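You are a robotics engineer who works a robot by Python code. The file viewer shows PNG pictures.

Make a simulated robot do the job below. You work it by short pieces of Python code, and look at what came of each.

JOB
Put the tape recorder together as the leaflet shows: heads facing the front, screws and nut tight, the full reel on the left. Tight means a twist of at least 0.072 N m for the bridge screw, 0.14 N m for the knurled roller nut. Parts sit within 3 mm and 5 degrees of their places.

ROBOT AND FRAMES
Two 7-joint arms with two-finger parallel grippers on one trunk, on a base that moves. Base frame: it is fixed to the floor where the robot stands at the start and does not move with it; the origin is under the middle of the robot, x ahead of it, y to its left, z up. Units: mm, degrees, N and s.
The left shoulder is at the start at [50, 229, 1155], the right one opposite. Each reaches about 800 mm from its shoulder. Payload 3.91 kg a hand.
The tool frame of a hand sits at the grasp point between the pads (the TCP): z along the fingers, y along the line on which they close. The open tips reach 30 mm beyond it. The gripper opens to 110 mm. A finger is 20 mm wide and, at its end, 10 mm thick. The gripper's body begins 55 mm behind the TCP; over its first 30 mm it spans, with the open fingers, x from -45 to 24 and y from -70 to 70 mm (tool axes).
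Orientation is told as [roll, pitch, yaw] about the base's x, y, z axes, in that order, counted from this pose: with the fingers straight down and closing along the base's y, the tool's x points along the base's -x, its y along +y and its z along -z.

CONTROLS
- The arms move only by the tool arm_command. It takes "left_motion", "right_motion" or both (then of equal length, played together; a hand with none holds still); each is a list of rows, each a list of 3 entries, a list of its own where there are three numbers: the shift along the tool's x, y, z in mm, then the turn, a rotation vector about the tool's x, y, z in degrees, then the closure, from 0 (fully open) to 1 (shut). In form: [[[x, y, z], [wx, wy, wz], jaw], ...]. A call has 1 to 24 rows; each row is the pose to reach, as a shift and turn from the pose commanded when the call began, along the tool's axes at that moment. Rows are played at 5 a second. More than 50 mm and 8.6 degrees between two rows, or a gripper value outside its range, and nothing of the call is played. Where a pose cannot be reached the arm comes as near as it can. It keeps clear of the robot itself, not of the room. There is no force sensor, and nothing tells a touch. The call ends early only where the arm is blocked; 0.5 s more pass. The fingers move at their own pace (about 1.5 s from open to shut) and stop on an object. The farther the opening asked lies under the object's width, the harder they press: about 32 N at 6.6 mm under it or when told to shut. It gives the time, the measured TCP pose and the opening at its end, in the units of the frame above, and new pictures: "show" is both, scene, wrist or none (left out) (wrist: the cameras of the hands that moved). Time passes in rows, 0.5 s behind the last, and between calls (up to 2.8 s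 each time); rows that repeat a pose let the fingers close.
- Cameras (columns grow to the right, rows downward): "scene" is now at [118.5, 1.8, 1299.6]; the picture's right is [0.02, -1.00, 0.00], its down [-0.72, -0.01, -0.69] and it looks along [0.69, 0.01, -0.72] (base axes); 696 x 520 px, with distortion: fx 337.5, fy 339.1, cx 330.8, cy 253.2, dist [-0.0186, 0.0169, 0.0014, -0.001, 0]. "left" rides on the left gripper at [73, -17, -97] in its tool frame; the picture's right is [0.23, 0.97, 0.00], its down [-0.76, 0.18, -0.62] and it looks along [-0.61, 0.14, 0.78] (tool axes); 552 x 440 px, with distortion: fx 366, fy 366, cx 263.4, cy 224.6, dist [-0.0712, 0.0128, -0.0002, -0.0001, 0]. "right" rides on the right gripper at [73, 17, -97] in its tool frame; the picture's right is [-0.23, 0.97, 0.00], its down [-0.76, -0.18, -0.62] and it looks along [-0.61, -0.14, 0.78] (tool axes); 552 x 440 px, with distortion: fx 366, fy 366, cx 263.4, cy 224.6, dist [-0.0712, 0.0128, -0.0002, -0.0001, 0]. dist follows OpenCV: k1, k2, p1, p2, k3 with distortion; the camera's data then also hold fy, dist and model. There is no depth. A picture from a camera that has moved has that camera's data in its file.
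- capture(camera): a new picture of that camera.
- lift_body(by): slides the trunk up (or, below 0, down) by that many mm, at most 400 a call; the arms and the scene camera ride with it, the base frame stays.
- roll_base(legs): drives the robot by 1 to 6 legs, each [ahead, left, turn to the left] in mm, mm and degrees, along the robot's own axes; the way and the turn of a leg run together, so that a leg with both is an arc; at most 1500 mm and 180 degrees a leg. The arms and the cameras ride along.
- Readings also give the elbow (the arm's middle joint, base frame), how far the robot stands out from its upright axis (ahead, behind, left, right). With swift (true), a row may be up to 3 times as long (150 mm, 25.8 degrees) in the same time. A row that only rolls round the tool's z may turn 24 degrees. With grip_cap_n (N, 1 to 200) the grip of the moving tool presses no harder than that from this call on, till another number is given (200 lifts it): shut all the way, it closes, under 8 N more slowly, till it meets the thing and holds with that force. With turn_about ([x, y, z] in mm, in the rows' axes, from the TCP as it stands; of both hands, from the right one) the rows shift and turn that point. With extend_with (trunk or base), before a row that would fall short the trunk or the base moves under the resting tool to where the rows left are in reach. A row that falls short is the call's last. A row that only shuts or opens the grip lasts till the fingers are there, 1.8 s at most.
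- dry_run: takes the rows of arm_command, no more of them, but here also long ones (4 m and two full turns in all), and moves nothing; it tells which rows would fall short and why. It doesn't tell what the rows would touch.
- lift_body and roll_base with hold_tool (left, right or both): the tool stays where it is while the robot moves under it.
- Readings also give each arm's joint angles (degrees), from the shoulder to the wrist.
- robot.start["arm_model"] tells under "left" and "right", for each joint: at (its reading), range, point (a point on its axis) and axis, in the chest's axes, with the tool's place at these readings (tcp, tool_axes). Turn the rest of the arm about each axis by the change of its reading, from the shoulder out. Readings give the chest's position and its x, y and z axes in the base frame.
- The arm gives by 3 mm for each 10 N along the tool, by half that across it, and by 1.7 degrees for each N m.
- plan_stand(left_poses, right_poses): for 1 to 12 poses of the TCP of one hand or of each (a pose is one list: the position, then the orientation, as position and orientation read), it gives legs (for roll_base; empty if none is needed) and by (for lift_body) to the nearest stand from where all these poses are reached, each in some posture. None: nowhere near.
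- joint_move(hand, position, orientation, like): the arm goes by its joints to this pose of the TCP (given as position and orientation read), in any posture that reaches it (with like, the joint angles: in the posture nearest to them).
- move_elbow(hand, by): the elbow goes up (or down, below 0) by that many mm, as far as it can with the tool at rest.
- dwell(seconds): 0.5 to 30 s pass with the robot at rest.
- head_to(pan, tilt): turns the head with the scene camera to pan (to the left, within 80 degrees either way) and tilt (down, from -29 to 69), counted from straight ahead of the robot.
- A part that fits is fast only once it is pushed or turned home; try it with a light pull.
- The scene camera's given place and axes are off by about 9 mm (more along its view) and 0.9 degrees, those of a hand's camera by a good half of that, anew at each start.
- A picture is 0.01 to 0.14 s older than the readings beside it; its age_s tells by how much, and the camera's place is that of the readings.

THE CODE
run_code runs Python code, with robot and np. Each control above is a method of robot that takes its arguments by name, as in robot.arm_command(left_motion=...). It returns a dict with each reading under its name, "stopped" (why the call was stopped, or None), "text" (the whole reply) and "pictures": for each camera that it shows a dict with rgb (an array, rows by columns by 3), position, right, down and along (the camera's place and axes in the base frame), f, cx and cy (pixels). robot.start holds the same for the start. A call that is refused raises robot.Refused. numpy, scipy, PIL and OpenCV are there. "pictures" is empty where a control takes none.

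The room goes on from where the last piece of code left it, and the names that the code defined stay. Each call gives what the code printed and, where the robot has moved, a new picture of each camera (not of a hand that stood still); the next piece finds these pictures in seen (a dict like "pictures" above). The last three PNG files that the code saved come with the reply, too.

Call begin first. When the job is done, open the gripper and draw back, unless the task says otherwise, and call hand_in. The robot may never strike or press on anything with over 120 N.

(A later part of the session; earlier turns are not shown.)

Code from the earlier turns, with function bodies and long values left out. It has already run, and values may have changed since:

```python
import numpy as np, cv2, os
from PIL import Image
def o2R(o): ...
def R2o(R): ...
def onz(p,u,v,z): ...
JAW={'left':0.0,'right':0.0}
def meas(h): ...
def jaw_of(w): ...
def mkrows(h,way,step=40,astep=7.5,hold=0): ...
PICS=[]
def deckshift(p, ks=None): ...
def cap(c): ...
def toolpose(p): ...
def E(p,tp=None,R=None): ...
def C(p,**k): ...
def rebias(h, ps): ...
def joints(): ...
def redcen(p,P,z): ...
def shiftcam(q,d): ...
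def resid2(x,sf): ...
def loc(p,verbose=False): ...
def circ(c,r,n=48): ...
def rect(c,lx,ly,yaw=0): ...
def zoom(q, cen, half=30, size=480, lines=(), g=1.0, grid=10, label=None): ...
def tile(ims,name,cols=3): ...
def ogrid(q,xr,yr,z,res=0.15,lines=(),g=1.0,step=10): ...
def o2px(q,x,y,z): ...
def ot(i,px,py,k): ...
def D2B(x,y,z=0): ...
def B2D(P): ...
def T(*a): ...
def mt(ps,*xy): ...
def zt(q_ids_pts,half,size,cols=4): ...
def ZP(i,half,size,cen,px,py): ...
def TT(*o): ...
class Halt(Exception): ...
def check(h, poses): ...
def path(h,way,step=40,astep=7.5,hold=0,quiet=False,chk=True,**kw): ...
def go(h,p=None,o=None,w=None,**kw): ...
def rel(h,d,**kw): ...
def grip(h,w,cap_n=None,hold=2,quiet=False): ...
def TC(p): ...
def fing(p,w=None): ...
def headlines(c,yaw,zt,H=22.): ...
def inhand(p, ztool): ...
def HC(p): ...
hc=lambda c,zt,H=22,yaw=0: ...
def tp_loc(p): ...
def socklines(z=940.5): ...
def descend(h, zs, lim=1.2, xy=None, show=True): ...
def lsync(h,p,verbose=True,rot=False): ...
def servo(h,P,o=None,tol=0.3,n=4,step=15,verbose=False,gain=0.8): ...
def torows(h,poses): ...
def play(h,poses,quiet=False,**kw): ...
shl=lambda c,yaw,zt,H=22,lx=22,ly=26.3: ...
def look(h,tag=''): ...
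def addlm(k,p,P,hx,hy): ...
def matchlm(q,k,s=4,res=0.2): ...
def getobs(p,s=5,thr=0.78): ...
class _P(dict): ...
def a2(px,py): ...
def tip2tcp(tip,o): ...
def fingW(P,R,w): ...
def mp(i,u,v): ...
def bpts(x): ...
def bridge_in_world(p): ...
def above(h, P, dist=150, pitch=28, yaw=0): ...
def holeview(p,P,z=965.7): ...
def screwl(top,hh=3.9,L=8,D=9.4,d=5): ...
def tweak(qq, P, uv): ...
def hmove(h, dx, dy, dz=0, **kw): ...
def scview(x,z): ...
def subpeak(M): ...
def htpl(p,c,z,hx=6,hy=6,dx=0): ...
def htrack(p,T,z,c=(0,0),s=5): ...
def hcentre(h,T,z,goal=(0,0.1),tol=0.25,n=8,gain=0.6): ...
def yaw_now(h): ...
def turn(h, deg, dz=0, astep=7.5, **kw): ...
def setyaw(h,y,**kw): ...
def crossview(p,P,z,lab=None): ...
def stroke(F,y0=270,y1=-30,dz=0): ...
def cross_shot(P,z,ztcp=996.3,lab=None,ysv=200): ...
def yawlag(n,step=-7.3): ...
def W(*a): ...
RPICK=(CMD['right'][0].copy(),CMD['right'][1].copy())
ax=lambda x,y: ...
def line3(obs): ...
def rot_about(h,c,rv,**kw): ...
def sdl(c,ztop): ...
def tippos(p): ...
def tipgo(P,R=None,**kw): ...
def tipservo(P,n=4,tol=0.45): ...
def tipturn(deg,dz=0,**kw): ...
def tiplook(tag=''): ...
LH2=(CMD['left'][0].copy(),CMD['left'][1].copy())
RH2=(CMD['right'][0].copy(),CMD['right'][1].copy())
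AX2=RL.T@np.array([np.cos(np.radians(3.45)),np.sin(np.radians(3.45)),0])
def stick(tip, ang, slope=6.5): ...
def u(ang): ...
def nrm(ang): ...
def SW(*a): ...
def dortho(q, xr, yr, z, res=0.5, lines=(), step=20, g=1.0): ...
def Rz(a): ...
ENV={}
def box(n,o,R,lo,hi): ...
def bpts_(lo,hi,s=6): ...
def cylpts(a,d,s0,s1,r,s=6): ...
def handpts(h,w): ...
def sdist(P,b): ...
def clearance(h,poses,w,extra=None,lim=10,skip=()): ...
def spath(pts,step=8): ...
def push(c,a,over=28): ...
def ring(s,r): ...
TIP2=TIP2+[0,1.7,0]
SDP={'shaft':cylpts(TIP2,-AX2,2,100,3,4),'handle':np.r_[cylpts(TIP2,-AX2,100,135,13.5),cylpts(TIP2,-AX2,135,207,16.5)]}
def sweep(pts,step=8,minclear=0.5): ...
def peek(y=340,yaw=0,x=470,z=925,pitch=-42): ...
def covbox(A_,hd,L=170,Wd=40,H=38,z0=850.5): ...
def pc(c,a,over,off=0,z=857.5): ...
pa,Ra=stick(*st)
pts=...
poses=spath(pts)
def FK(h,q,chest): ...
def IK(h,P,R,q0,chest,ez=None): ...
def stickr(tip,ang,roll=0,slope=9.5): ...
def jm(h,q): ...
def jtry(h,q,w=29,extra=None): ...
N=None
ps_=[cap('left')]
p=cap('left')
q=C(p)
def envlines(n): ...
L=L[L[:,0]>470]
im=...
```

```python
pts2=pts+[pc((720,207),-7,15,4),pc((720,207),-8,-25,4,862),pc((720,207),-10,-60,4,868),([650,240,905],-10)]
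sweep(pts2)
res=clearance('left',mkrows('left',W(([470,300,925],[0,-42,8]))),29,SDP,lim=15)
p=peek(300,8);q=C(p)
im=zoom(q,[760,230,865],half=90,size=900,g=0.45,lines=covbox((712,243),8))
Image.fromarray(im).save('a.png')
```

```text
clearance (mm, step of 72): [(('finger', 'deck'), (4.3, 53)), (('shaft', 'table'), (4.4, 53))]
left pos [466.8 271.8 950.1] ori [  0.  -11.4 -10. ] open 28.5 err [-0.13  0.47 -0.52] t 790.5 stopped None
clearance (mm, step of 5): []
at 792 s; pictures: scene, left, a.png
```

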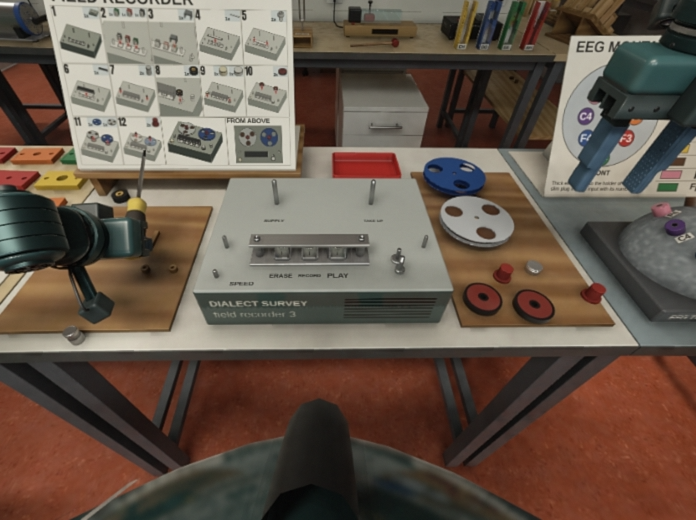

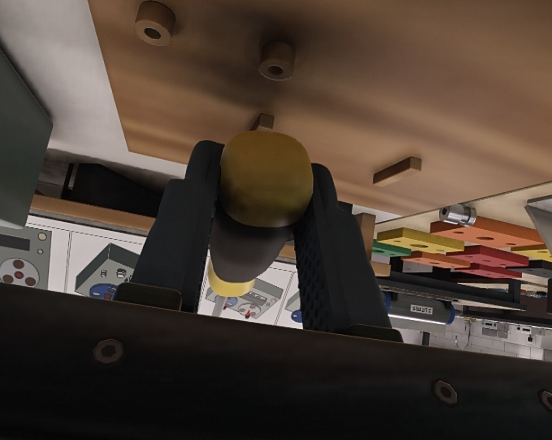

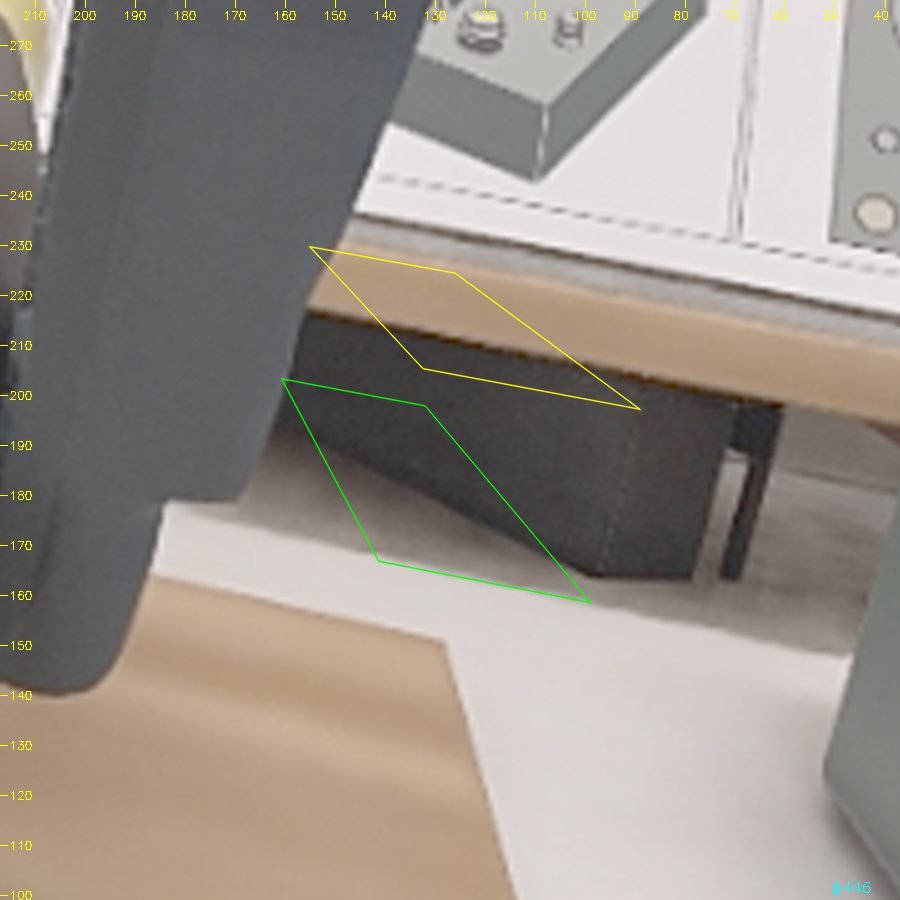

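```python
print(onz(q,98,163.5,850.5),onz(q,68.5,163,850.5),onz(q,160,193,850.5),onz(q,128,150.5,857.5))
p2=peek(310,20);q2=C(p2)
im=zoom(q2,[790,240,865],half=75,size=900,g=0.45,lines=[])
Image.fromarray(im).save('a.png')
```

```text
[737.03 200.13 850.5 ] [762.99 167.13 850.5 ] [812.17 263.58 850.5 ] [647.29 235.45 857.5 ]
at 793 s; pictures: scene, left, a.png
```

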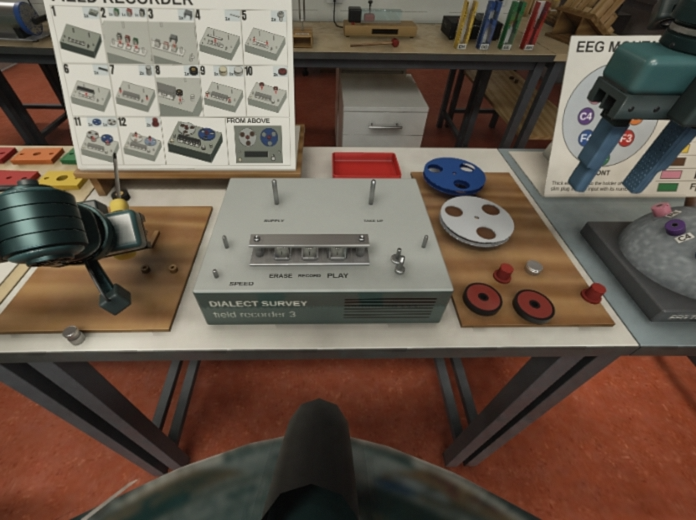

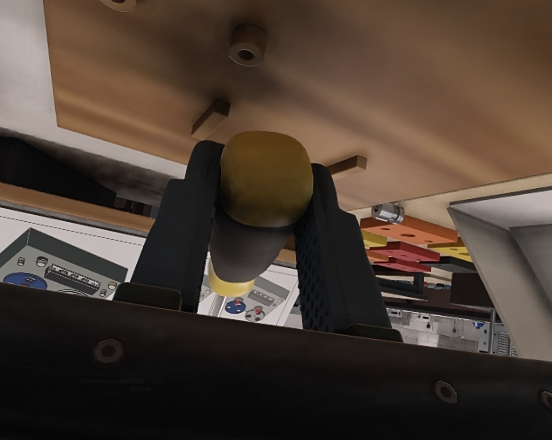

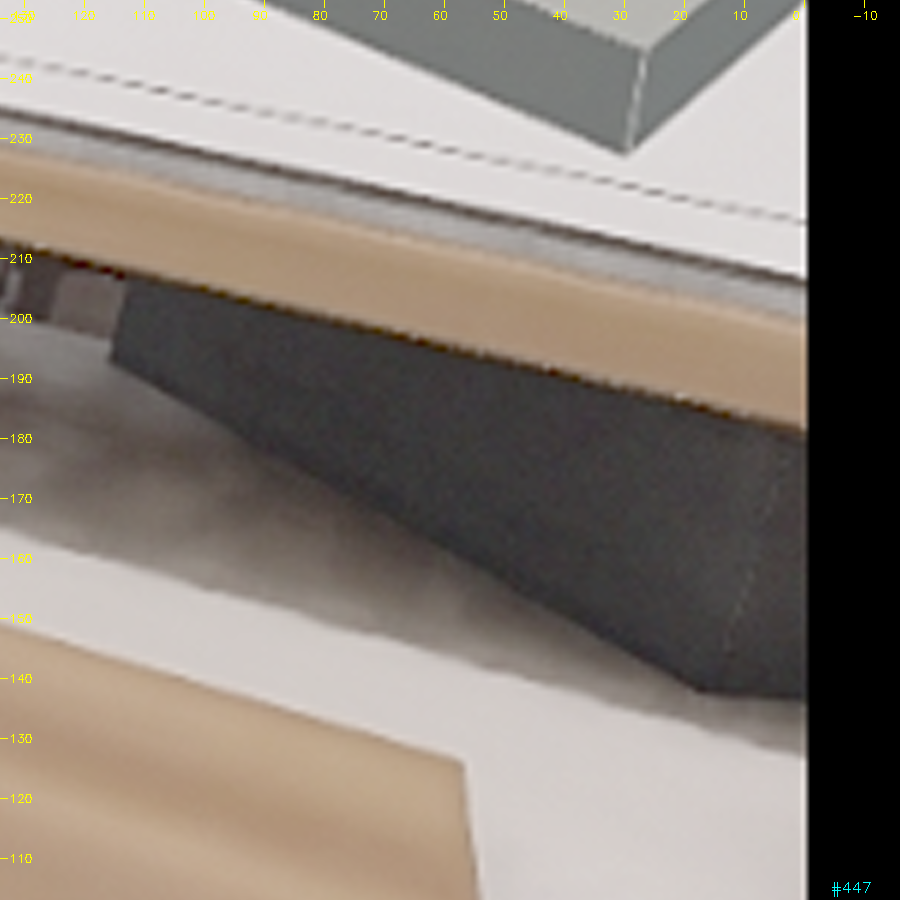

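```python
A1=onz(q2,16.5,138,850.5);B1=onz(q2,115.5,193,850.5);print(A1,B1,np.linalg.norm(B1-A1),np.degrees(np.arctan2(*(B1-A1)[1::-1])))
def simpush(state,pts,mu,c,step=0.5,L=170,Wd=41,trace=False):
    # state: centre x,y, heading; the shaft is a segment of radius 3, 100 long; the cover a full rectangle
    s=np.array(state,float);tr=[]
    def contact(s,tip,a):
        e1=np.array([np.cos(s[2]),np.sin(s[2])]);e2=np.array([-e1[1],e1[0]]);d=np.array([np.cos(a),np.sin(a)])
        ts=np.arange(0,100,0.5);P=tip-ts[:,None]*d;l=np.c_[(P-s[:2])@e1,(P-s[:2])@e2]
        cl=np.clip(l,[-L/2,-Wd/2],[L/2,Wd/2]);dist=np.linalg.norm(l-cl,axis=1);i=dist.argmin()
        if dist[i]>3 or dist[i]<1e-6: return None
        nl=(cl[i]-l[i])/dist[i];return 3-dist[i],s[:2]+cl[i,0]*e1+cl[i,1]*e2,nl[0]*e1+nl[1]*e2,ts[i]
    for (t0,a0),(t1,a1) in zip(pts[:-1],pts[1:]):
        t0=np.array(t0,float)[:2];t1=np.array(t1,float)[:2];n=int(max(np.linalg.norm(t1-t0),abs(a1-a0)*1.7)/step)+1
        for k in range(1,n+1):
            tip=t0+(t1-t0)*k/n;a=np.radians(a0+(a1-a0)*k/n);ct=contact(s,tip,a)
            if ct is None: continue
            pen,P,nv,tt=ct;r=P-s[:2];tv=np.array([-nv[1],nv[0]]);rp=np.array([-r[1],r[0]])
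            Mm=np.eye(2)+np.outer(rp,rp)/c**2
            vp=(t1-t0)/n+np.radians((a1-a0)/n)*np.array([np.sin(a),-np.cos(a)])*tt
            f=np.linalg.solve(Mm,pen*nv+(vp@tv)*tv)
            if abs(f@tv)>mu*(f@nv):
                f=nv+np.sign(f@tv)*mu*tv;f=f*pen/(nv@Mm@f)
            s+=[f[0],f[1],rp@f/c**2]
        tr.append(s.copy())
    return tr if trace else s
def cst(A_,hd,L=170,Wd=41):
    h=np.radians(hd);e1=np.array([np.cos(h),np.sin(h)]);e2=np.array([e1[1],-e1[0]]);return np.r_[np.array(A_[:2])+L/2*e1+Wd/2*e2,h]
def corners(s,L=170,Wd=41):
    e1=np.array([np.cos(s[2]),np.sin(s[2])]);e2=np.array([e1[1],-e1[0]])
    return [np.round(s[:2]+a*L/2*e1+b*Wd/2*e2) for a,b in ((-1,-1),(-1,1),(1,-1),(1,1))],round(np.degrees(s[2]))
for mu in (0.1,0.3,0.5,0.8):
    for c in (50,65,85):
        print(mu,c,corners(simpush(cst((728,179),40.2),pts2[3:],mu,c)))
```

```text
[737.13 200.92 850.5 ] [872.15 305.44 850.5 ] 170.74755553422588 37.74162343129134
0.1 50 ([array([727., 244.]), array([736., 205.]), array([892., 285.]), array([902., 245.])], 14)
0.1 65 ([array([731., 228.]), array([749., 191.]), array([883., 303.]), array([901., 266.])], 26)
0.1 85 ([array([736., 212.]), array([760., 178.]), array([875., 310.]), array([899., 276.])], 35)
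0.3 50 ([array([721., 246.]), array([728., 206.]), array([888., 276.]), array([896., 236.])], 10)
0.3 65 ([array([721., 245.]), array([733., 205.]), array([884., 293.]), array([896., 253.])], 16)
0.3 85 ([array([725., 234.]), array([743., 198.]), array([878., 309.]), array([896., 272.])], 26)
0.5 50 ([array([718., 247.]), array([723., 207.]), array([886., 271.]), array([892., 230.])], 8)
0.5 65 ([array([716., 246.]), array([726., 206.]), array([881., 287.]), array([891., 247.])], 14)
0.5 85 ([array([715., 244.]), array([730., 206.]), array([874., 304.]), array([889., 266.])], 21)
0.8 50 ([array([714., 248.]), array([719., 207.]), array([883., 266.]), array([888., 226.])], 6)
0.8 65 ([array([711., 247.]), array([719., 207.]), array([877., 282.]), array([886., 241.])], 12)
0.8 85 ([array([708., 246.]), array([721., 207.]), array([870., 299.]), array([882., 260.])], 18)
at 793 s; pictures: none, as the robot has not moved
```

```python
print('back edge',onz(q2,132,199.5,850.5),onz(q2,117,196,850.5),onz(C(PICS[446]),60,185,850.5),onz(C(PICS[446]),42,181.5,850.5),onz(C(PICS[437]),430,244,850.5),onz(C(PICS[437]),370,238.5,850.5))
q=C(PICS[446]);print('end wall end',onz(q,79,163,850.5),'leg',onz(q,73,163,850.5),onz(q,68.5,163,850.5))
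BX=np.array([[-85,17.5,85,20.5],[-85,-8,-82,20.5],[82,-8,85,20.5],[-85,-20.5,-79,-17],[79,-20.5,85,-17]])
def simpush(state,pts,mu,c,step=0.5,dt=0,trace=False):
    s=np.array(state,float);tr=[];ts=np.arange(dt,100,0.5)
    for (t0,a0),(t1,a1) in zip(pts[:-1],pts[1:]):
        t0=np.array(t0,float)[:2];t1=np.array(t1,float)[:2];n=int(max(np.linalg.norm(t1-t0),abs(a1-a0)*1.7)/step)+1
        for k in range(1,n+1):
            tip=t0+(t1-t0)*k/n;a=np.radians(a0+(a1-a0)*k/n)
            e1=np.array([np.cos(s[2]),np.sin(s[2])]);e2=np.array([-e1[1],e1[0]]);d=np.array([np.cos(a),np.sin(a)])
            P=tip-ts[:,None]*d;l=np.c_[(P-s[:2])@e1,(P-s[:2])@e2]
            cl=np.clip(l[None],BX[:,None,:2],BX[:,None,2:]);dist=np.linalg.norm(l[None]-cl,axis=2);j,i=np.unravel_index(dist.argmin(),dist.shape)
            if dist[j,i]>3 or dist[j,i]<1e-6: continue
            nl=(cl[j,i]-l[i])/dist[j,i];pen=3-dist[j,i];r=cl[j,i,0]*e1+cl[j,i,1]*e2;nv=nl[0]*e1+nl[1]*e2;tt=ts[i]
            tv=np.array([-nv[1],nv[0]]);rp=np.array([-r[1],r[0]]);Mm=np.eye(2)+np.outer(rp,rp)/c**2
            vp=(t1-t0)/n+np.radians((a1-a0)/n)*np.array([np.sin(a),-np.cos(a)])*tt
            f=np.linalg.solve(Mm,pen*nv+(vp@tv)*tv)
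            if abs(f@tv)>mu*(f@nv):
                f=nv+np.sign(f@tv)*mu*tv;f=f*pen/max(nv@Mm@f,0.3)
            s+=[f[0],f[1],rp@f/c**2]
        tr.append(s.copy())
    return tr if trace else s
print('seen: A(737,201) D(763,167) B(872,305) hd 38')
for dt in (0,5,10):
  for mu in (0.1,0.3,0.6,1.0):
    print(dt,mu,[ (c,)+tuple(str(v) for v in (corners(s_)[0][0],corners(s_)[0][2],corners(s_)[1])) for c in (60,85) for s_ in [simpush(cst((728,179),40.2),pts2[3:],mu,c,dt=dt)]])
```

```text
back edge [888.44 330.01 850.5 ] [890.76 310.   850.5 ] [904.73 127.9  850.5 ] [907.28 103.62 850.5 ] [896.34 441.1  850.5 ] [898.84 360.22 850.5 ]
end wall end [752.71 179.39 850.5 ] leg [758.54 172.44 850.5 ] [762.99 167.13 850.5 ]
seen: A(737,201) D(763,167) B(872,305) hd 38
0 0.1 [(60, '[729. 233.]', '[886. 299.]', '23'), (85, '[736. 212.]', '[875. 310.]', '35')]
0 0.3 [(60, '[721. 245.]', '[886. 287.]', '14'), (85, '[725. 234.]', '[878. 309.]', '26')]
0 0.6 [(60, '[715. 247.]', '[882. 280.]', '11'), (85, '[712. 245.]', '[873. 302.]', '20')]
0 1.0 [(60, '[710. 248.]', '[878. 274.]', '9'), (85, '[704. 247.]', '[867. 296.]', '17')]
5 0.1 [(60, '[737. 204.]', '[875. 305.]', '36'), (85, '[742. 195.]', '[872. 305.]', '40')]
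5 0.3 [(60, '[723. 241.]', '[886. 290.]', '17'), (85, '[733. 212.]', '[874. 308.]', '34')]
5 0.6 [(60, '[715. 247.]', '[882. 280.]', '11'), (85, '[713. 245.]', '[873. 302.]', '20')]
5 1.0 [(60, '[710. 248.]', '[878. 274.]', '9'), (85, '[704. 247.]', '[867. 296.]', '17')]
10 0.1 [(60, '[737. 200.]', '[873. 301.]', '37'), (85, '[738. 197.]', '[871. 303.]', '39')]
10 0.3 [(60, '[738. 197.]', '[871. 303.]', '38'), (85, '[737. 198.]', '[871. 303.]', '38')]
10 0.6 [(60, '[715. 247.]', '[882. 281.]', '12'), (85, '[734. 204.]', '[871. 305.]', '36')]
10 1.0 [(60, '[710. 248.]', '[878. 274.]', '9'), (85, '[704. 247.]', '[867. 296.]', '17')]
at 793 s; pictures: none, as the robot has not moved
```

```python
d_=AX2/np.linalg.norm(AX2);Hh=SDP['handle'];tt=(TIP2-Hh)@d_;ry=np.abs(Hh[:,1]-TIP2[1])
prof=sorted({(round(t),round(ry[np.abs(tt-t)<0.6].max(),1)) for t in tt});print(prof)
def pcs(c,a,over,off=0,z=857,slope=6,roll=0):
    t=np.array([c[0],c[1],z])-(3+off)*np.r_[nrm(a)[:2],0]+over*np.r_[u(a)[:2],0];return stickr(t,a,roll,slope)
D1=(763,167)
for sl in (5,6.5):
 for a in (-25,-15,-8,0,8,14):
  for over in (85,92):
    P,R=pcs(D1,a,over,4,slope=sl);print(sl,a,over,np.round(P),end=' ');clearance('left',[(P,R,0)],29,SDP,lim=9)
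```

```text
[(100, np.float64(13.2)), (106, np.float64(13.2)), (112, np.float64(13.2)), (118, np.float64(13.2)), (123, np.float64(13.2)), (129, np.float64(13.2)), (135, np.float64(16.5)), (141, np.float64(16.5)), (146, np.float64(16.5)), (152, np.float64(16.5)), (157, np.float64(16.5)), (163, np.float64(16.5)), (168, np.float64(16.5)), (174, np.float64(16.5)), (179, np.float64(16.5)), (185, np.float64(16.5)), (190, np.float64(16.5)), (196, np.float64(16.5)), (201, np.float64(16.5)), (207, np.float64(16.5))]
5 -25 85 [666. 204. 888.] clearance (mm, step of 1): [(('finger', 'deck'), (-3.1, 0)), (('body', 'leaflet'), (-2.9, 0)), (('body', 'deck'), (1.2, 0)), (('handle', 'table'), (1.5, 0)), (('finger', 'shelf'), (1.8, 0)), (('shaft', 'table'), (3.7, 0)), (('finger', 'leaflet'), (4.5, 0)), (('finger', 'table'), (5.8, 0))]
5 -25 92 [672. 201. 888.] clearance (mm, step of 1): [(('finger', 'shelf'), (-3.3, 0)), (('body', 'leaflet'), (-2.9, 0)), (('finger', 'deck'), (-2.0, 0)), (('finger', 'leaflet'), (-0.9, 0)), (('body', 'deck'), (1.2, 0)), (('handle', 'table'), (1.5, 0)), (('shaft', 'table'), (3.7, 0)), (('finger', 'table'), (5.8, 0))]
5 -15 85 [661. 186. 888.] clearance (mm, step of 1): [(('finger', 'deck'), (-7.7, 0)), (('body', 'deck'), (1.2, 0)), (('handle', 'table'), (1.5, 0)), (('handle', 'deck'), (2.3, 0)), (('shaft', 'table'), (3.7, 0)), (('body', 'leaflet'), (4.8, 0)), (('finger', 'table'), (5.8, 0))]
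5 -15 92 [668. 184. 888.] clearance (mm, step of 1): [(('finger', 'deck'), (-2.6, 0)), (('body', 'leaflet'), (-1.1, 0)), (('body', 'deck'), (1.2, 0)), (('handle', 'table'), (1.5, 0)), (('shaft', 'table'), (3.7, 0)), (('finger', 'shelf'), (4.3, 0)), (('finger', 'table'), (5.8, 0)), (('finger', 'leaflet'), (8.3, 0))]
5 -8 85 [659. 174. 888.] clearance (mm, step of 1): [(('finger', 'deck'), (-7.1, 0)), (('body', 'deck'), (1.2, 0)), (('handle', 'table'), (1.5, 0)), (('handle', 'deck'), (1.5, 0)), (('shaft', 'table'), (3.7, 0)), (('finger', 'table'), (5.8, 0)), (('cam', 'deck'), (8.3, 0))]
5 -8 92 [666. 173. 888.] clearance (mm, step of 1): [(('finger', 'deck'), (-1.3, 0)), (('body', 'deck'), (1.2, 0)), (('handle', 'table'), (1.5, 0)), (('shaft', 'table'), (3.7, 0)), (('finger', 'table'), (5.8, 0)), (('body', 'leaflet'), (7.0, 0)), (('cam', 'deck'), (8.1, 0)), (('handle', 'deck'), (8.3, 0))]
5 0 85 [659. 159. 888.] clearance (mm, step of 1): [(('finger', 'deck'), (-3.3, 0)), (('body', 'deck'), (1.2, 0)), (('handle', 'table'), (1.5, 0)), (('handle', 'deck'), (2.3, 0)), (('shaft', 'table'), (3.7, 0)), (('finger', 'table'), (5.8, 0)), (('cam', 'deck'), (7.7, 0))]
5 0 92 [666. 159. 888.] clearance (mm, step of 1): [(('body', 'deck'), (1.2, 0)), (('handle', 'table'), (1.5, 0)), (('finger', 'deck'), (2.0, 0)), (('shaft', 'table'), (3.7, 0)), (('finger', 'table'), (5.8, 0)), (('cam', 'deck'), (7.7, 0))]
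5 8 85 [661. 145. 888.] clearance (mm, step of 1): [(('finger', 'deck'), (-3.7, 0)), (('cam', 'spL'), (-0.7, 0)), (('body', 'deck'), (1.2, 0)), (('handle', 'table'), (1.5, 0)), (('handle', 'deck'), (3.2, 0)), (('shaft', 'table'), (3.7, 0)), (('finger', 'table'), (5.8, 0)), (('cam', 'deck'), (7.7, 0))]
5 8 92 [668. 146. 888.] clearance (mm, step of 1): [(('cam', 'spL'), (-1.2, 0)), (('finger', 'deck'), (1.2, 0)), (('body', 'deck'), (1.2, 0)), (('handle', 'table'), (1.5, 0)), (('shaft', 'table'), (3.7, 0)), (('finger', 'table'), (5.8, 0)), (('cam', 'deck'), (7.7, 0))]
5 14 85 [664. 134. 888.] clearance (mm, step of 1): [(('finger', 'deck'), (-5.0, 0)), (('cam', 'spL'), (-2.5, 0)), (('body', 'deck'), (1.2, 0)), (('handle', 'table'), (1.5, 0)), (('shaft', 'table'), (3.7, 0)), (('handle', 'deck'), (4.4, 0)), (('finger', 'table'), (5.8, 0)), (('body', 'leaflet'), (7.2, 0)), (('cam', 'deck'), (7.7, 0))]
5 14 92 [671. 136. 888.] clearance (mm, step of 1): [(('cam', 'spL'), (-2.5, 0)), (('finger', 'deck'), (0.2, 0)), (('body', 'deck'), (1.2, 0)), (('body', 'leaflet'), (1.2, 0)), (('handle', 'table'), (1.5, 0)), (('shaft', 'table'), (3.7, 0)), (('finger', 'shelf'), (4.4, 0)), (('finger', 'table'), (5.8, 0)), (('cam', 'deck'), (7.7, 0)), (('finger', 'leaflet'), (8.8, 0))]
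6.5 -25 85 [666. 203. 893.] clearance (mm, step of 1): [(('finger', 'deck'), (-2.9, 0)), (('body', 'leaflet'), (-2.9, 0)), (('finger', 'shelf'), (-0.4, 0)), (('finger', 'leaflet'), (3.4, 0)), (('shaft', 'table'), (3.7, 0)), (('handle', 'table'), (4.2, 0)), (('handle', 'shelf'), (6.7, 0)), (('body', 'deck'), (7.1, 0))]
6.5 -25 92 [673. 200. 893.] clearance (mm, step of 1): [(('finger', 'shelf'), (-3.0, 0)), (('body', 'leaflet'), (-2.7, 0)), (('finger', 'leaflet'), (-0.9, 0)), (('finger', 'deck'), (-0.3, 0)), (('shaft', 'table'), (3.7, 0)), (('handle', 'table'), (4.2, 0)), (('handle', 'shelf'), (6.1, 0)), (('body', 'deck'), (7.1, 0))]
6.5 -15 85 [662. 186. 893.] clearance (mm, step of 1): [(('finger', 'deck'), (-6.1, 0)), (('handle', 'deck'), (2.7, 0)), (('shaft', 'table'), (3.7, 0)), (('handle', 'table'), (4.2, 0)), (('body', 'leaflet'), (4.7, 0)), (('body', 'deck'), (7.1, 0)), (('handle', 'shelf'), (7.3, 0)), (('finger', 'shelf'), (8.6, 0))]
6.5 -15 92 [668. 184. 893.] clearance (mm, step of 1): [(('body', 'leaflet'), (-1.2, 0)), (('finger', 'deck'), (-0.8, 0)), (('finger', 'shelf'), (2.3, 0)), (('shaft', 'table'), (3.7, 0)), (('handle', 'table'), (4.2, 0)), (('handle', 'shelf'), (6.5, 0)), (('finger', 'leaflet'), (6.8, 0)), (('body', 'deck'), (7.1, 0))]
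6.5 -8 85 [660. 173. 893.] clearance (mm, step of 1): [(('finger', 'deck'), (-4.3, 0)), (('handle', 'deck'), (1.8, 0)), (('shaft', 'table'), (3.7, 0)), (('handle', 'table'), (4.2, 0)), (('body', 'deck'), (7.1, 0)), (('handle', 'shelf'), (7.3, 0))]
6.5 -8 92 [667. 172. 893.] clearance (mm, step of 1): [(('finger', 'deck'), (1.1, 0)), (('shaft', 'table'), (3.7, 0)), (('handle', 'table'), (4.2, 0)), (('handle', 'shelf'), (6.7, 0)), (('body', 'leaflet'), (6.9, 0)), (('finger', 'shelf'), (7.1, 0)), (('body', 'deck'), (7.1, 0)), (('handle', 'deck'), (8.7, 0))]
6.5 0 85 [660. 159. 893.] clearance (mm, step of 1): [(('finger', 'deck'), (-1.4, 0)), (('handle', 'deck'), (2.5, 0)), (('shaft', 'table'), (3.7, 0)), (('handle', 'table'), (4.2, 0)), (('body', 'deck'), (7.1, 0)), (('handle', 'shelf'), (7.4, 0))]
6.5 0 92 [667. 159. 893.] clearance (mm, step of 1): [(('shaft', 'table'), (3.7, 0)), (('handle', 'table'), (4.2, 0)), (('finger', 'deck'), (5.6, 0)), (('handle', 'shelf'), (6.7, 0)), (('body', 'deck'), (7.1, 0))]
6.5 8 85 [662. 145. 893.] clearance (mm, step of 1): [(('finger', 'deck'), (-1.5, 0)), (('cam', 'spL'), (-0.4, 0)), (('handle', 'deck'), (3.4, 0)), (('shaft', 'table'), (3.7, 0)), (('handle', 'table'), (4.2, 0)), (('body', 'deck'), (7.1, 0)), (('handle', 'shelf'), (7.3, 0))]
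6.5 8 92 [669. 146. 893.] clearance (mm, step of 1): [(('cam', 'spL'), (-2.2, 0)), (('shaft', 'table'), (3.7, 0)), (('handle', 'table'), (4.2, 0)), (('finger', 'deck'), (4.7, 0)), (('handle', 'shelf'), (6.7, 0)), (('body', 'deck'), (7.1, 0)), (('finger', 'shelf'), (7.5, 0))]
6.5 14 85 [665. 134. 893.] clearance (mm, step of 1): [(('cam', 'spL'), (-3.1, 0)), (('finger', 'deck'), (-1.7, 0)), (('shaft', 'table'), (3.7, 0)), (('handle', 'table'), (4.2, 0)), (('handle', 'deck'), (4.8, 0)), (('body', 'leaflet'), (7.0, 0)), (('handle', 'shelf'), (7.0, 0)), (('body', 'deck'), (7.1, 0)), (('finger', 'shelf'), (8.8, 0))]
6.5 14 92 [672. 136. 893.] clearance (mm, step of 1): [(('cam', 'spL'), (-1.3, 0)), (('body', 'leaflet'), (1.1, 0)), (('finger', 'shelf'), (2.3, 0)), (('finger', 'deck'), (3.7, 0)), (('shaft', 'table'), (3.7, 0)), (('handle', 'table'), (4.2, 0)), (('handle', 'shelf'), (6.1, 0)), (('finger', 'leaflet'), (6.9, 0)), (('body', 'deck'), (7.1, 0))]
at 793 s; pictures: none, as the robot has not moved
```

```python
import io,contextlib
def clr(h,poses,w,extra=None,skip=(),lim=15):
    with contextlib.redirect_stdout(io.StringIO()): r=clearance(h,poses,w,extra,lim=lim,skip=skip)
    return min([(v[0],k) for k,v in r.items()],default=(lim,None))
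def maxhd(c,over,roll,off=0,m=3.5):
    for a in np.arange(30,-35,-1.):
        if clr('left',[(*pcs(c,a,over,off,z=857.5,slope=9,roll=roll),0)],29,SDP,skip=('table','matL'),lim=m+1)[0]>=m: return a
for roll in (0,-15):
    for c in ((763,167),(761,180),(757,195),(752,210)):
        print(roll,c,[maxhd(c,o,roll) for o in (30,45,60,75)])
```

```text
0 (763, 167) [np.float64(-22.0), np.float64(-24.0), None, None]
0 (761, 180) [np.float64(-17.0), np.float64(-19.0), None, None]
0 (757, 195) [np.float64(-11.0), np.float64(-13.0), np.float64(-15.0), None]
0 (752, 210) [np.float64(-6.0), np.float64(-7.0), np.float64(-8.0), None]
-15 (763, 167) [np.float64(-20.0), np.float64(-22.0), None, None]
-15 (761, 180) [np.float64(-15.0), np.float64(-16.0), None, None]
-15 (757, 195) [np.float64(-9.0), np.float64(-10.0), np.float64(-11.0), None]
-15 (752, 210) [np.float64(-3.0), np.float64(-3.0), np.float64(-4.0), None]
at 793 s; pictures: none, as the robot has not moved
```

```python
def ln(y0,a,xt,x0=760,z=857.5):
    # shaft axis through (x0,y0) at heading a, tip at x=xt
    return (np.array([xt,y0+(xt-x0)*np.tan(np.radians(a)),z]),a)
S=[ln(158,-25,700),ln(158,-24,803),ln(165,-22,803),ln(178,-16.5,794),ln(191,-11.5,785),
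   ln(188,-12,785),ln(188,-14,810),ln(191,-13,810),ln(207,-6,797),ln(223,1,784),
   ln(220,1,784),ln(220,0,805),ln(223,1,805),ln(241,8,790),ln(260,15,776),
   ln(257,15,776),ln(257,15,795),ln(260,15,795),ln(283,22,778),ln(308,28,762)]
for dt in (0,8):
  for mu in (0.03,0.15,0.3):
    for c in (60,85):
        tr=simpush(cst((737,200.5),37.7),S,mu,c,dt=dt,trace=True)
        print(dt,mu,c,'max far x',max(max(k[0] for k in corners(s_)[0]) for s_ in tr),[(str(corners(tr[i])[0][1]),corners(tr[i])[1]) for i in (3,8,13,18)])
```

```text
0 0.03 60 max far x 910.0 [('[755. 195.]', 27), ('[744. 226.]', 13), ('[735. 258.]', -2), ('[727. 299.]', -20)]
0 0.03 85 max far x 910.0 [('[760. 194.]', 31), ('[752. 226.]', 22), ('[741. 258.]', 10), ('[726. 297.]', -3)]
0 0.15 60 max far x 906.0 [('[751. 196.]', 26), ('[740. 226.]', 12), ('[730. 257.]', -3), ('[721. 296.]', -20)]
0 0.15 85 max far x 906.0 [('[757. 195.]', 30), ('[746. 226.]', 20), ('[733. 257.]', 9), ('[718. 292.]', -4)]
0 0.3 60 max far x 903.0 [('[748. 197.]', 24), ('[735. 226.]', 10), ('[724. 256.]', -4), ('[714. 292.]', -20)]
0 0.3 85 max far x 902.0 [('[753. 196.]', 29), ('[740. 226.]', 18), ('[726. 255.]', 8), ('[708. 288.]', -4)]
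8 0.03 60 max far x 910.0 [('[755. 195.]', 27), ('[744. 226.]', 13), ('[735. 258.]', -2), ('[727. 299.]', -20)]
8 0.03 85 max far x 910.0 [('[760. 194.]', 31), ('[752. 226.]', 22), ('[741. 258.]', 10), ('[726. 297.]', -3)]
8 0.15 60 max far x 906.0 [('[751. 196.]', 26), ('[740. 226.]', 12), ('[730. 257.]', -3), ('[721. 296.]', -20)]
8 0.15 85 max far x 906.0 [('[757. 195.]', 30), ('[746. 226.]', 20), ('[733. 257.]', 9), ('[718. 292.]', -4)]
8 0.3 60 max far x 903.0 [('[748. 197.]', 24), ('[735. 226.]', 10), ('[724. 256.]', -4), ('[714. 292.]', -20)]
8 0.3 85 max far x 902.0 [('[753. 196.]', 29), ('[740. 226.]', 18), ('[726. 255.]', 8), ('[708. 288.]', -4)]
at 793 s; pictures: none, as the robot has not moved
```

```python
def spathr(pts,roll,step=6,slope=9.0):
    out=[]
    for (t0,a0),(t1,a1) in zip(pts[:-1],pts[1:]):
        t0=np.array(t0,float);t1=np.array(t1,float);n=max(1,int(np.ceil(max(np.linalg.norm(t1-t0),abs(a1-a0)*3.2)/step)))
        out+=[(*stickr(t0+(t1-t0)*i/n,a0+(a1-a0)*i/n,roll,slope),JAW['left']) for i in range(1,n+1)]
    return out
def sweepr(pts,roll,step=6,minclear=1.5,run=True):
    P,R=stickr(*pts[0],roll,9.0)
    pre=mkrows('left',[(P,R,None)]);poses=spathr(pts,roll,step)
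    res=clearance('left',pre+poses,29,SDP,lim=6)
    if res and min(v[0] for v in res.values())<minclear: raise Halt('clearance')
    ok,t=check('left',pre+poses)
    if not ok: raise Halt(t)
    if run:
        r=play('left',pre+[pre[-1]]+poses+[poses[-1]])
        if r['stopped']: raise Halt('stopped')
S1=[([650,250,905],-20),ln(157,-25,668,z=895),ln(157,-25,668,z=868),ln(157,-25,705,z=861)]+S[1:10]+[ln(219,1,784),ln(219,0,700,z=862),ln(222,-2,668,z=870),([650,245,905],-5)]
S1[4]=ln(157,-25,803)
sweepr(S1,-15)
p=peek(310,12);q=C(p)
im=zoom(q,[790,250,865],half=90,size=900,g=0.45,lines=covbox((732,264),18))
Image.fromarray(im).save('a.png')
```

```text
clearance (mm, step of 106): [(('finger', 'deck'), (2.2, 48)), (('shaft', 'table'), (4.4, 48)), (('handle', 'shelf'), (4.8, 48))]
left pos [465.  264.6 948.1] ori [-15.1 -11.3   0.5] open 28.5 err [ 0.2   0.46 -0.64] t 816.1 stopped None
at 818 s; pictures: scene, left, a.png
```

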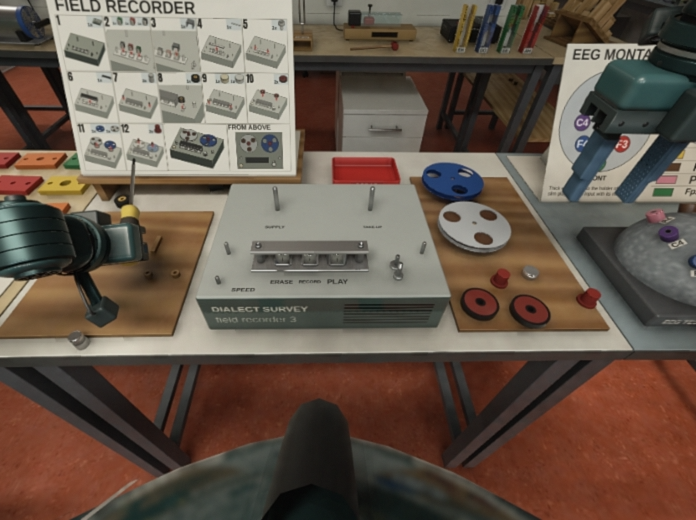

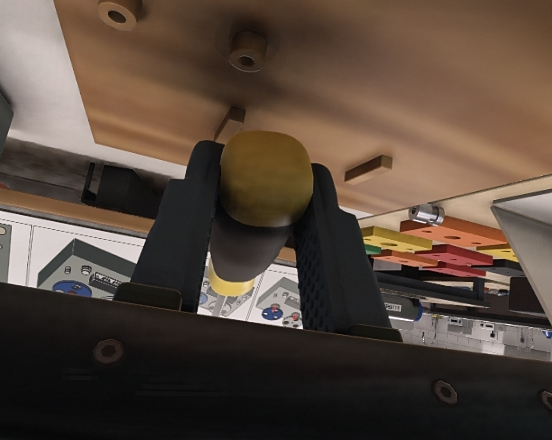

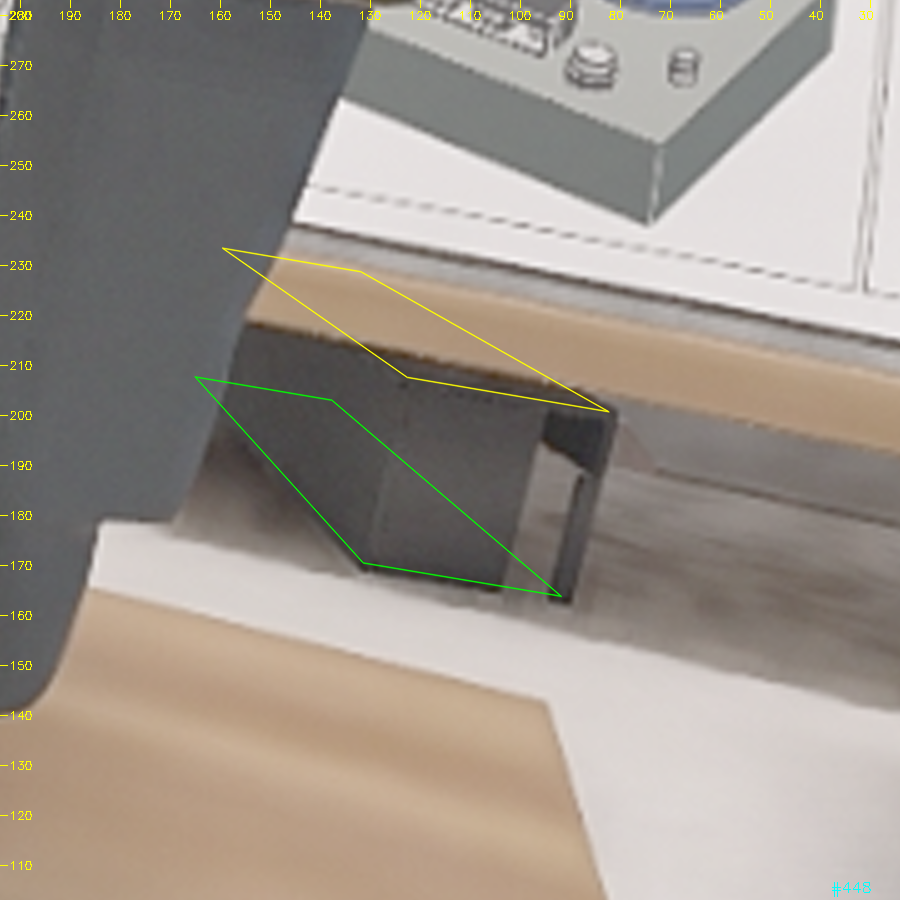

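```python
A2=onz(q,131.5,169,850.5);D2=onz(q,90,162.5,850.5);E2=onz(q,158,199,850.5);print(A2,D2,np.degrees(np.arctan2(*(E2-A2)[1::-1])))
S2=[([650,245,905],-5),ln(219,-2,668,z=890),ln(219,-2,668,z=870),ln(218,0,700,z=862),ln(218,0,795),ln(223,1,795),ln(241,8,782),ln(262,16,768),
    ln(258,16,768),ln(258,16,783),ln(262,16,783),ln(287,24,768),ln(314,31,752),
    ln(310,31,752),ln(310,31,762),ln(314,31,762),ln(335,36,748),ln(352,39,738)]
for mu in (0.1,0.3):
    for c in (65,85):
        tr=simpush(cst(A2,19),S2[3:],mu,c,dt=3,trace=True)
        print(mu,c,'max far x',max(max(k[0] for k in corners(s_)[0]) for s_ in tr),[(str(corners(tr[i])[0][0]),str(corners(tr[i])[0][1]),corners(tr[i])[1]) for i in (3,8,13)],corners(tr[-1])[0][2:])
OUT=[ln(347,39,738),ln(345,38,690,z=864),([668,285,875],30),([650,290,905],10)]
sweepr(S2+OUT,-5,run=False)
```

```text
[726.22 263.86 850.5 ] [740.83 224.44 850.5 ] 17.835230627304153
0.1 65 max far x 900.0 [('[724. 298.]', '[727. 257.]', 5), ('[723. 335.]', '[715. 295.]', -12), ('[722. 358.]', '[707. 320.]', -22)] [array([880., 295.]), array([865., 257.])]
0.1 85 max far x 900.0 [('[722. 297.]', '[728. 257.]', 8), ('[716. 334.]', '[713. 293.]', -5), ('[711. 355.]', '[702. 315.]', -12)] [array([877., 319.]), array([868., 279.])]
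0.3 65 max far x 900.0 [('[722. 297.]', '[725. 256.]', 5), ('[718. 332.]', '[710. 292.]', -11), ('[713. 352.]', '[700. 314.]', -20)] [array([873., 295.]), array([860., 256.])]
0.3 85 max far x 900.0 [('[719. 297.]', '[725. 256.]', 8), ('[710. 330.]', '[706. 289.]', -4), ('[702. 348.]', '[694. 308.]', -11)] [array([869., 316.]), array([861., 276.])]
clearance (mm, step of 101): [(('finger', 'deck'), (-27.8, 84)), (('handle', 'deck'), (-26.7, 84)), (('handle', 'matL'), (3.8, 76)), (('shaft', 'table'), (4.4, 73)), (('cam', 'bridge'), (4.8, 84))]
Traceback (most recent call last):
  File "code144", line 10, in <module>
    sweepr(S2+OUT,-5,run=False)
    ~~~~~~^^^^^^^^^^^^^^^^^^^^^
  File "code143", line 11, in sweepr
    if res and min(v[0] for v in res.values())<minclear: raise Halt('clearance')
                                                         ^^^^^^^^^^^^^^^^^^^^^^^
Halt: clearance
at 818 s; pictures: none, as the robot has not moved
```

```python
OUT=[([742,326,857.5],34),([745,303,857.5],21),([735,283,859],9),([690,276,864],6),([668,274,875],5),([650,280,905],5)]
sweepr(S2+OUT,-5)
p=peek(330,25);q=C(p)
im=zoom(q,[760,310,865],half=90,size=900,g=0.45,lines=covbox((712,354),-15))
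Image.fromarray(im).save('a.png')
```

```text
clearance (mm, step of 109): [(('finger', 'deck'), (-6.4, 63)), (('handle', 'matL'), (2.5, 84)), (('shaft', 'table'), (4.4, 82))]
Traceback (most recent call last):
  File "code145", line 2, in <module>
    sweepr(S2+OUT,-5)
    ~~~~~~^^^^^^^^^^^
  File "code143", line 11, in sweepr
    if res and min(v[0] for v in res.values())<minclear: raise Halt('clearance')
                                                         ^^^^^^^^^^^^^^^^^^^^^^^
Halt: clearance
at 818 s; pictures: none, as the robot has not moved
```

```python
for t,a in S2: 
    P,R=stickr(t,a,-12,9);print(np.round(t),a,np.round(P),clr('left',[(P,R,0)],29,SDP,skip=('table',)))
```

```text
[650 245 905] -5 [465. 263. 949.] (15, None)
[668. 222. 890.] -2 [482. 231. 934.] (15, None)
[668. 222. 870.] -2 [482. 231. 914.] (12.0, ('finger', 'hold2'))
[700. 218. 862.] 0 [514. 220. 906.] (11.0, ('finger', 'deck'))
[795. 218. 858.] 0 [609. 220. 901.] (7.8, ('finger', 'deck'))
[795. 224. 858.] 1 [609. 223. 901.] (7.9, ('finger', 'matL'))
[782. 244. 858.] 8 [597. 220. 901.] (6.7, ('handle', 'matL'))
[768. 264. 858.] 16 [588. 215. 901.] (0.6, ('finger', 'deck'))
[768. 260. 858.] 16 [588. 211. 901.] (-2.6, ('finger', 'deck'))
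[783. 265. 858.] 16 [603. 215. 901.] (0.4, ('finger', 'deck'))
[783. 269. 858.] 16 [603. 219. 901.] (4.4, ('finger', 'deck'))
[768. 291. 858.] 24 [597. 217. 901.] (1.4, ('finger', 'deck'))
[752. 309. 858.] 31 [591. 215. 901.] (-0.2, ('finger', 'deck'))
[752. 305. 858.] 31 [591. 211. 901.] (-2.6, ('finger', 'deck'))
[762. 311. 858.] 31 [601. 217. 901.] (1.5, ('finger', 'deck'))
[762. 315. 858.] 31 [601. 221. 901.] (4.6, ('handle', 'matL'))
[748. 326. 858.] 36 [596. 219. 901.] (3.4, ('finger', 'deck'))
[738. 334. 858.] 39 [592. 219. 901.] (3.9, ('finger', 'deck'))
at 818 s; pictures: none, as the robot has not moved
```

```python
S2=[([650,245,905],-5),ln(219,-2,668,z=890),ln(219,-2,668,z=870),ln(218,-1,700,z=862),ln(218,-1,795),ln(223,0,795),ln(241,6.5,782),ln(262,13,768),
    ln(258,12,768),ln(258,12.5,783),ln(262,14,783),ln(287,21.5,768),ln(314,28.5,752),
    ln(310,27.5,752),ln(310,28,762),ln(314,29.5,762),ln(335,34.5,748),ln(352,37.5,738)]
OUT=[([742,326,857.8],33),([745,303,857.8],21),([735,283,859],9),([690,276,865],6),([668,274,875],5),([650,280,905],5)]
sweepr(S2+OUT,-10)
p=peek(330,25);q=C(p)
im=zoom(q,[760,310,865],half=90,size=900,g=0.45,lines=covbox((712,354),-15))
Image.fromarray(im).save('a.png')
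```

```text
clearance (mm, step of 110): [(('handle', 'matL'), (2.8, 85)), (('shaft', 'table'), (4.4, 73)), (('finger', 'deck'), (5.3, 63))]
left pos [464.1 266.5 947.9] ori [-10.3 -11.9   8.6] open 28.5 err [-0.34  1.08 -1.04] t 842.6 stopped None
at 844 s; pictures: scene, left, a.png
```

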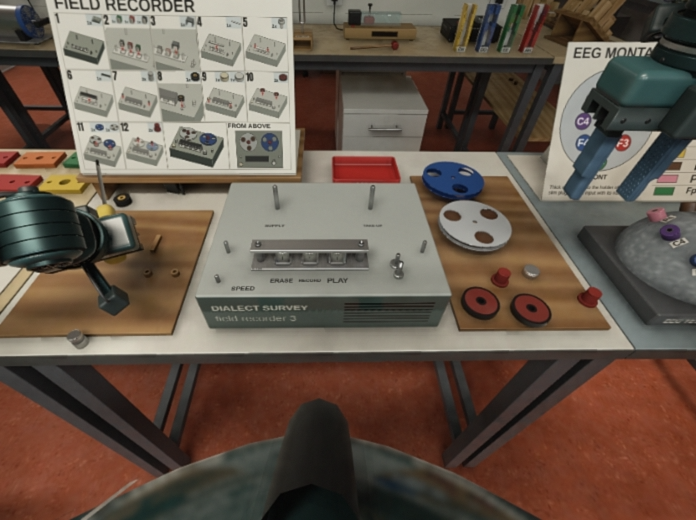

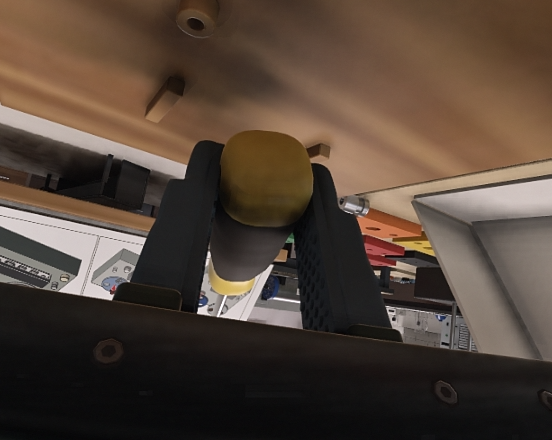

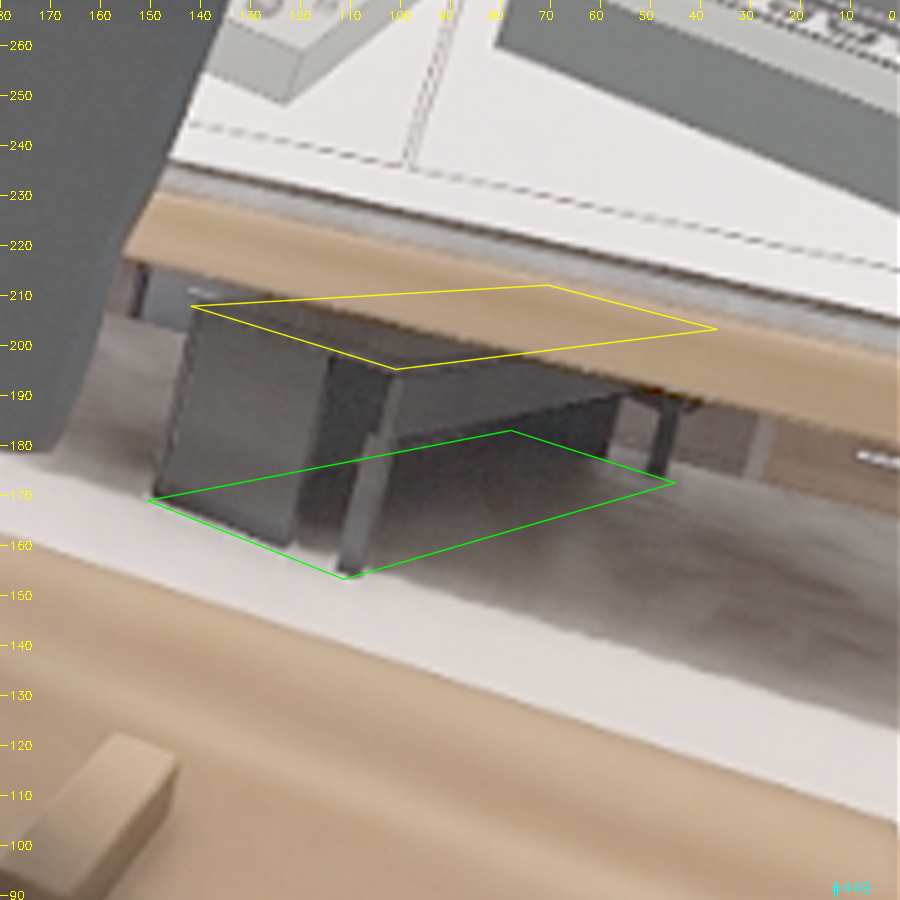

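```python
A3=onz(q,149.5,169.5,850.5);D3=onz(q,108.5,153.5,850.5);C3=onz(q,46.5,173,850.5);print(A3,D3,C3,np.degrees(np.arctan2(*(C3-D3)[1::-1])))
for n in ('LH2','RH2','RPICK','LH','RH','RPICK2'):
    if n in globals(): v=globals()[n];print(n,np.round(v[0],1),np.round(R2o(v[1]),1),'\n',np.round(v[1],3))
print('tip at LH2',LH2[0]+LH2[1]@TIP2,'axis',LH2[1]@AX2)
tw=LH2[0]+LH2[1]@TIP2;aw=LH2[1]@AX2
tr_=RH2[1].T@(tw-RH2[0]);ar_=RH2[1].T@aw;print('in right hand: tip',tr_,'axis',ar_)
print('at RPICK: tip',RPICK[0]+RPICK[1]@tr_,'axis',RPICK[1]@ar_)
joints();print(JAW)
```

```text
[714.93 353.85 850.5 ] [705.1  313.65 850.5 ] [866.41 272.96 850.5 ] -14.159056597724119
LH2 [ 463.9   47.2 1075.9] [  0.4 -21.    3.4] 
 [[-0.93 -0.06  0.36]
 [-0.06  1.    0.03]
 [-0.36  0.01 -0.93]]
RH2 [ 530.   30. 1060.] [-90.   0. 180.] 
 [[ 1.  0. -0.]
 [-0.  0.  1.]
 [ 0. -1.  0.]]
RPICK [ 624.2 -383.   891. ] [  -0.     0.  -177.7] 
 [[ 1.    0.04  0.  ]
 [ 0.04 -1.    0.  ]
 [ 0.   -0.   -1.  ]]
tip at LH2 [ 654.21   60.08 1061.65] axis [1.   0.06 0.  ]
in right hand: tip [124.21  -1.65  30.08] axis [ 1.   -0.    0.06]
at RPICK: tip [ 748.2  -376.21  860.93] axis [ 1.    0.04 -0.06]
left [82.8, 69.4, -98.4, 124.8, 36.1, -76.2, 91.1] elbow [177.0, 513.8, 1127.7]
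right [91.0, 58.0, -64.4, 102.9, -83.3, 115.3, 46.8] elbow [230.2, -483.0, 1155.8]
chest [-0.1, -0.3, 1145.6]
{'left': 1.0, 'right': 0.5454545454545454}
at 844 s; pictures: none, as the robot has not moved
```

```python
go('left',[455,310,1040],[0,-25,10],quiet=True)
go('left',LH2[0],LH2[1],hold=2);joints()
pre=RH2[0]-90*RH2[1][:,2]
wy=[([480,-230,1110],o2R([-45,0,180]),jaw_of(50)),(pre,RH2[1],None),(RH2[0],RH2[1],None)]
ps_=mkrows('right',wy);print(check('right',ps_));clearance('right',ps_,50,lim=30)
```

```text
left pos [ 462.    48.1 1075.4] ori [ -0.1 -21.2   3.5] open 28.5 err [-1.92  0.87 -0.47] t 847.3 stopped None
left [100.4, 23.6, -83.3, 104.6, 80.9, -96.0, 83.5] elbow [336.2, 336.9, 1206.0]
right [90.2, 58.3, -64.6, 103.5, -83.8, 114.4, 46.8] elbow [229.4, -482.9, 1158.5]
chest [0.8, 0.8, 1151.7]
(True, 'every row is in reach')
clearance (mm, step of 15): [(('body', 'spR'), (13.5, 14)), (('body', 'bridge'), (29.0, 14))]
at 847 s; pictures: scene, left
```

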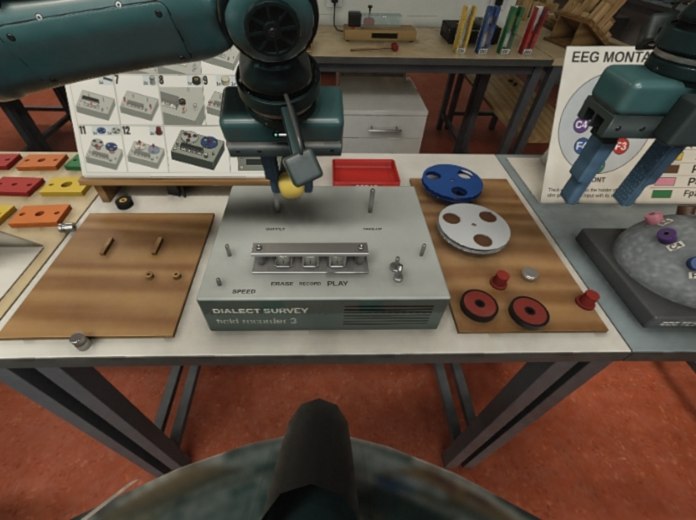

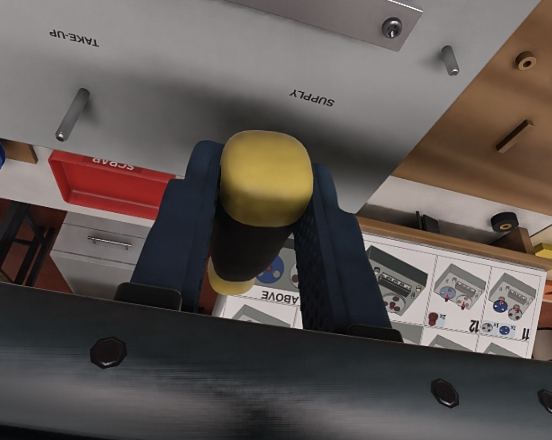

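```python
up=np.array([0,0,30.])
pl=[cap('left')];go('left',LH2[0]+up,hold=1,quiet=True);pl.append(cap('left'));rebias('left',pl);go('left',LH2[0]+up,LH2[1],hold=1)
path('right',[([480,-230,1130],[-45,0,180],50),(pre+up,RH2[1],None)],hold=2);joints()
pr=cap('right');q=C(pr)
Lp,LR=meas('left')
hp=Lp+SDP['handle']@LR.T
tw=Lp+LR@TIP2;aw=LR@AX2
im=zoom(q,(276,220),half=276,size=900,lines=[np.array([tw-t*aw for t in np.linspace(0,207,20)]),RH2[0]+up+[0,17,0]],grid=0);Image.fromarray(im).save('a.png')
```

```text
rebias [-1.16  1.04 -0.31] [-0.43 -0.07 -0.01]
left pos [ 465.    47.4 1104.9] ori [  0.4 -21.    3.3] open 28.5 err [ 1.08  0.17 -0.97] t 848.6 stopped None
right pos [ 531.5  -60.6 1089.7] ori [-90.1   0.3 179.8] open 49.7 err [ 1.5 -0.6 -0.3] t 851.7 stopped None
left [103.9, 22.7, -82.0, 102.0, 84.3, -98.1, 81.7] elbow [334.8, 329.2, 1223.7]
right [56.4, 34.9, -47.2, 82.5, -40.8, 58.3, 18.4] elbow [273.5, -395.0, 1018.9]
chest [0.9, 0.4, 1151.9]
at 852 s; pictures: scene, right, left, a.png
```

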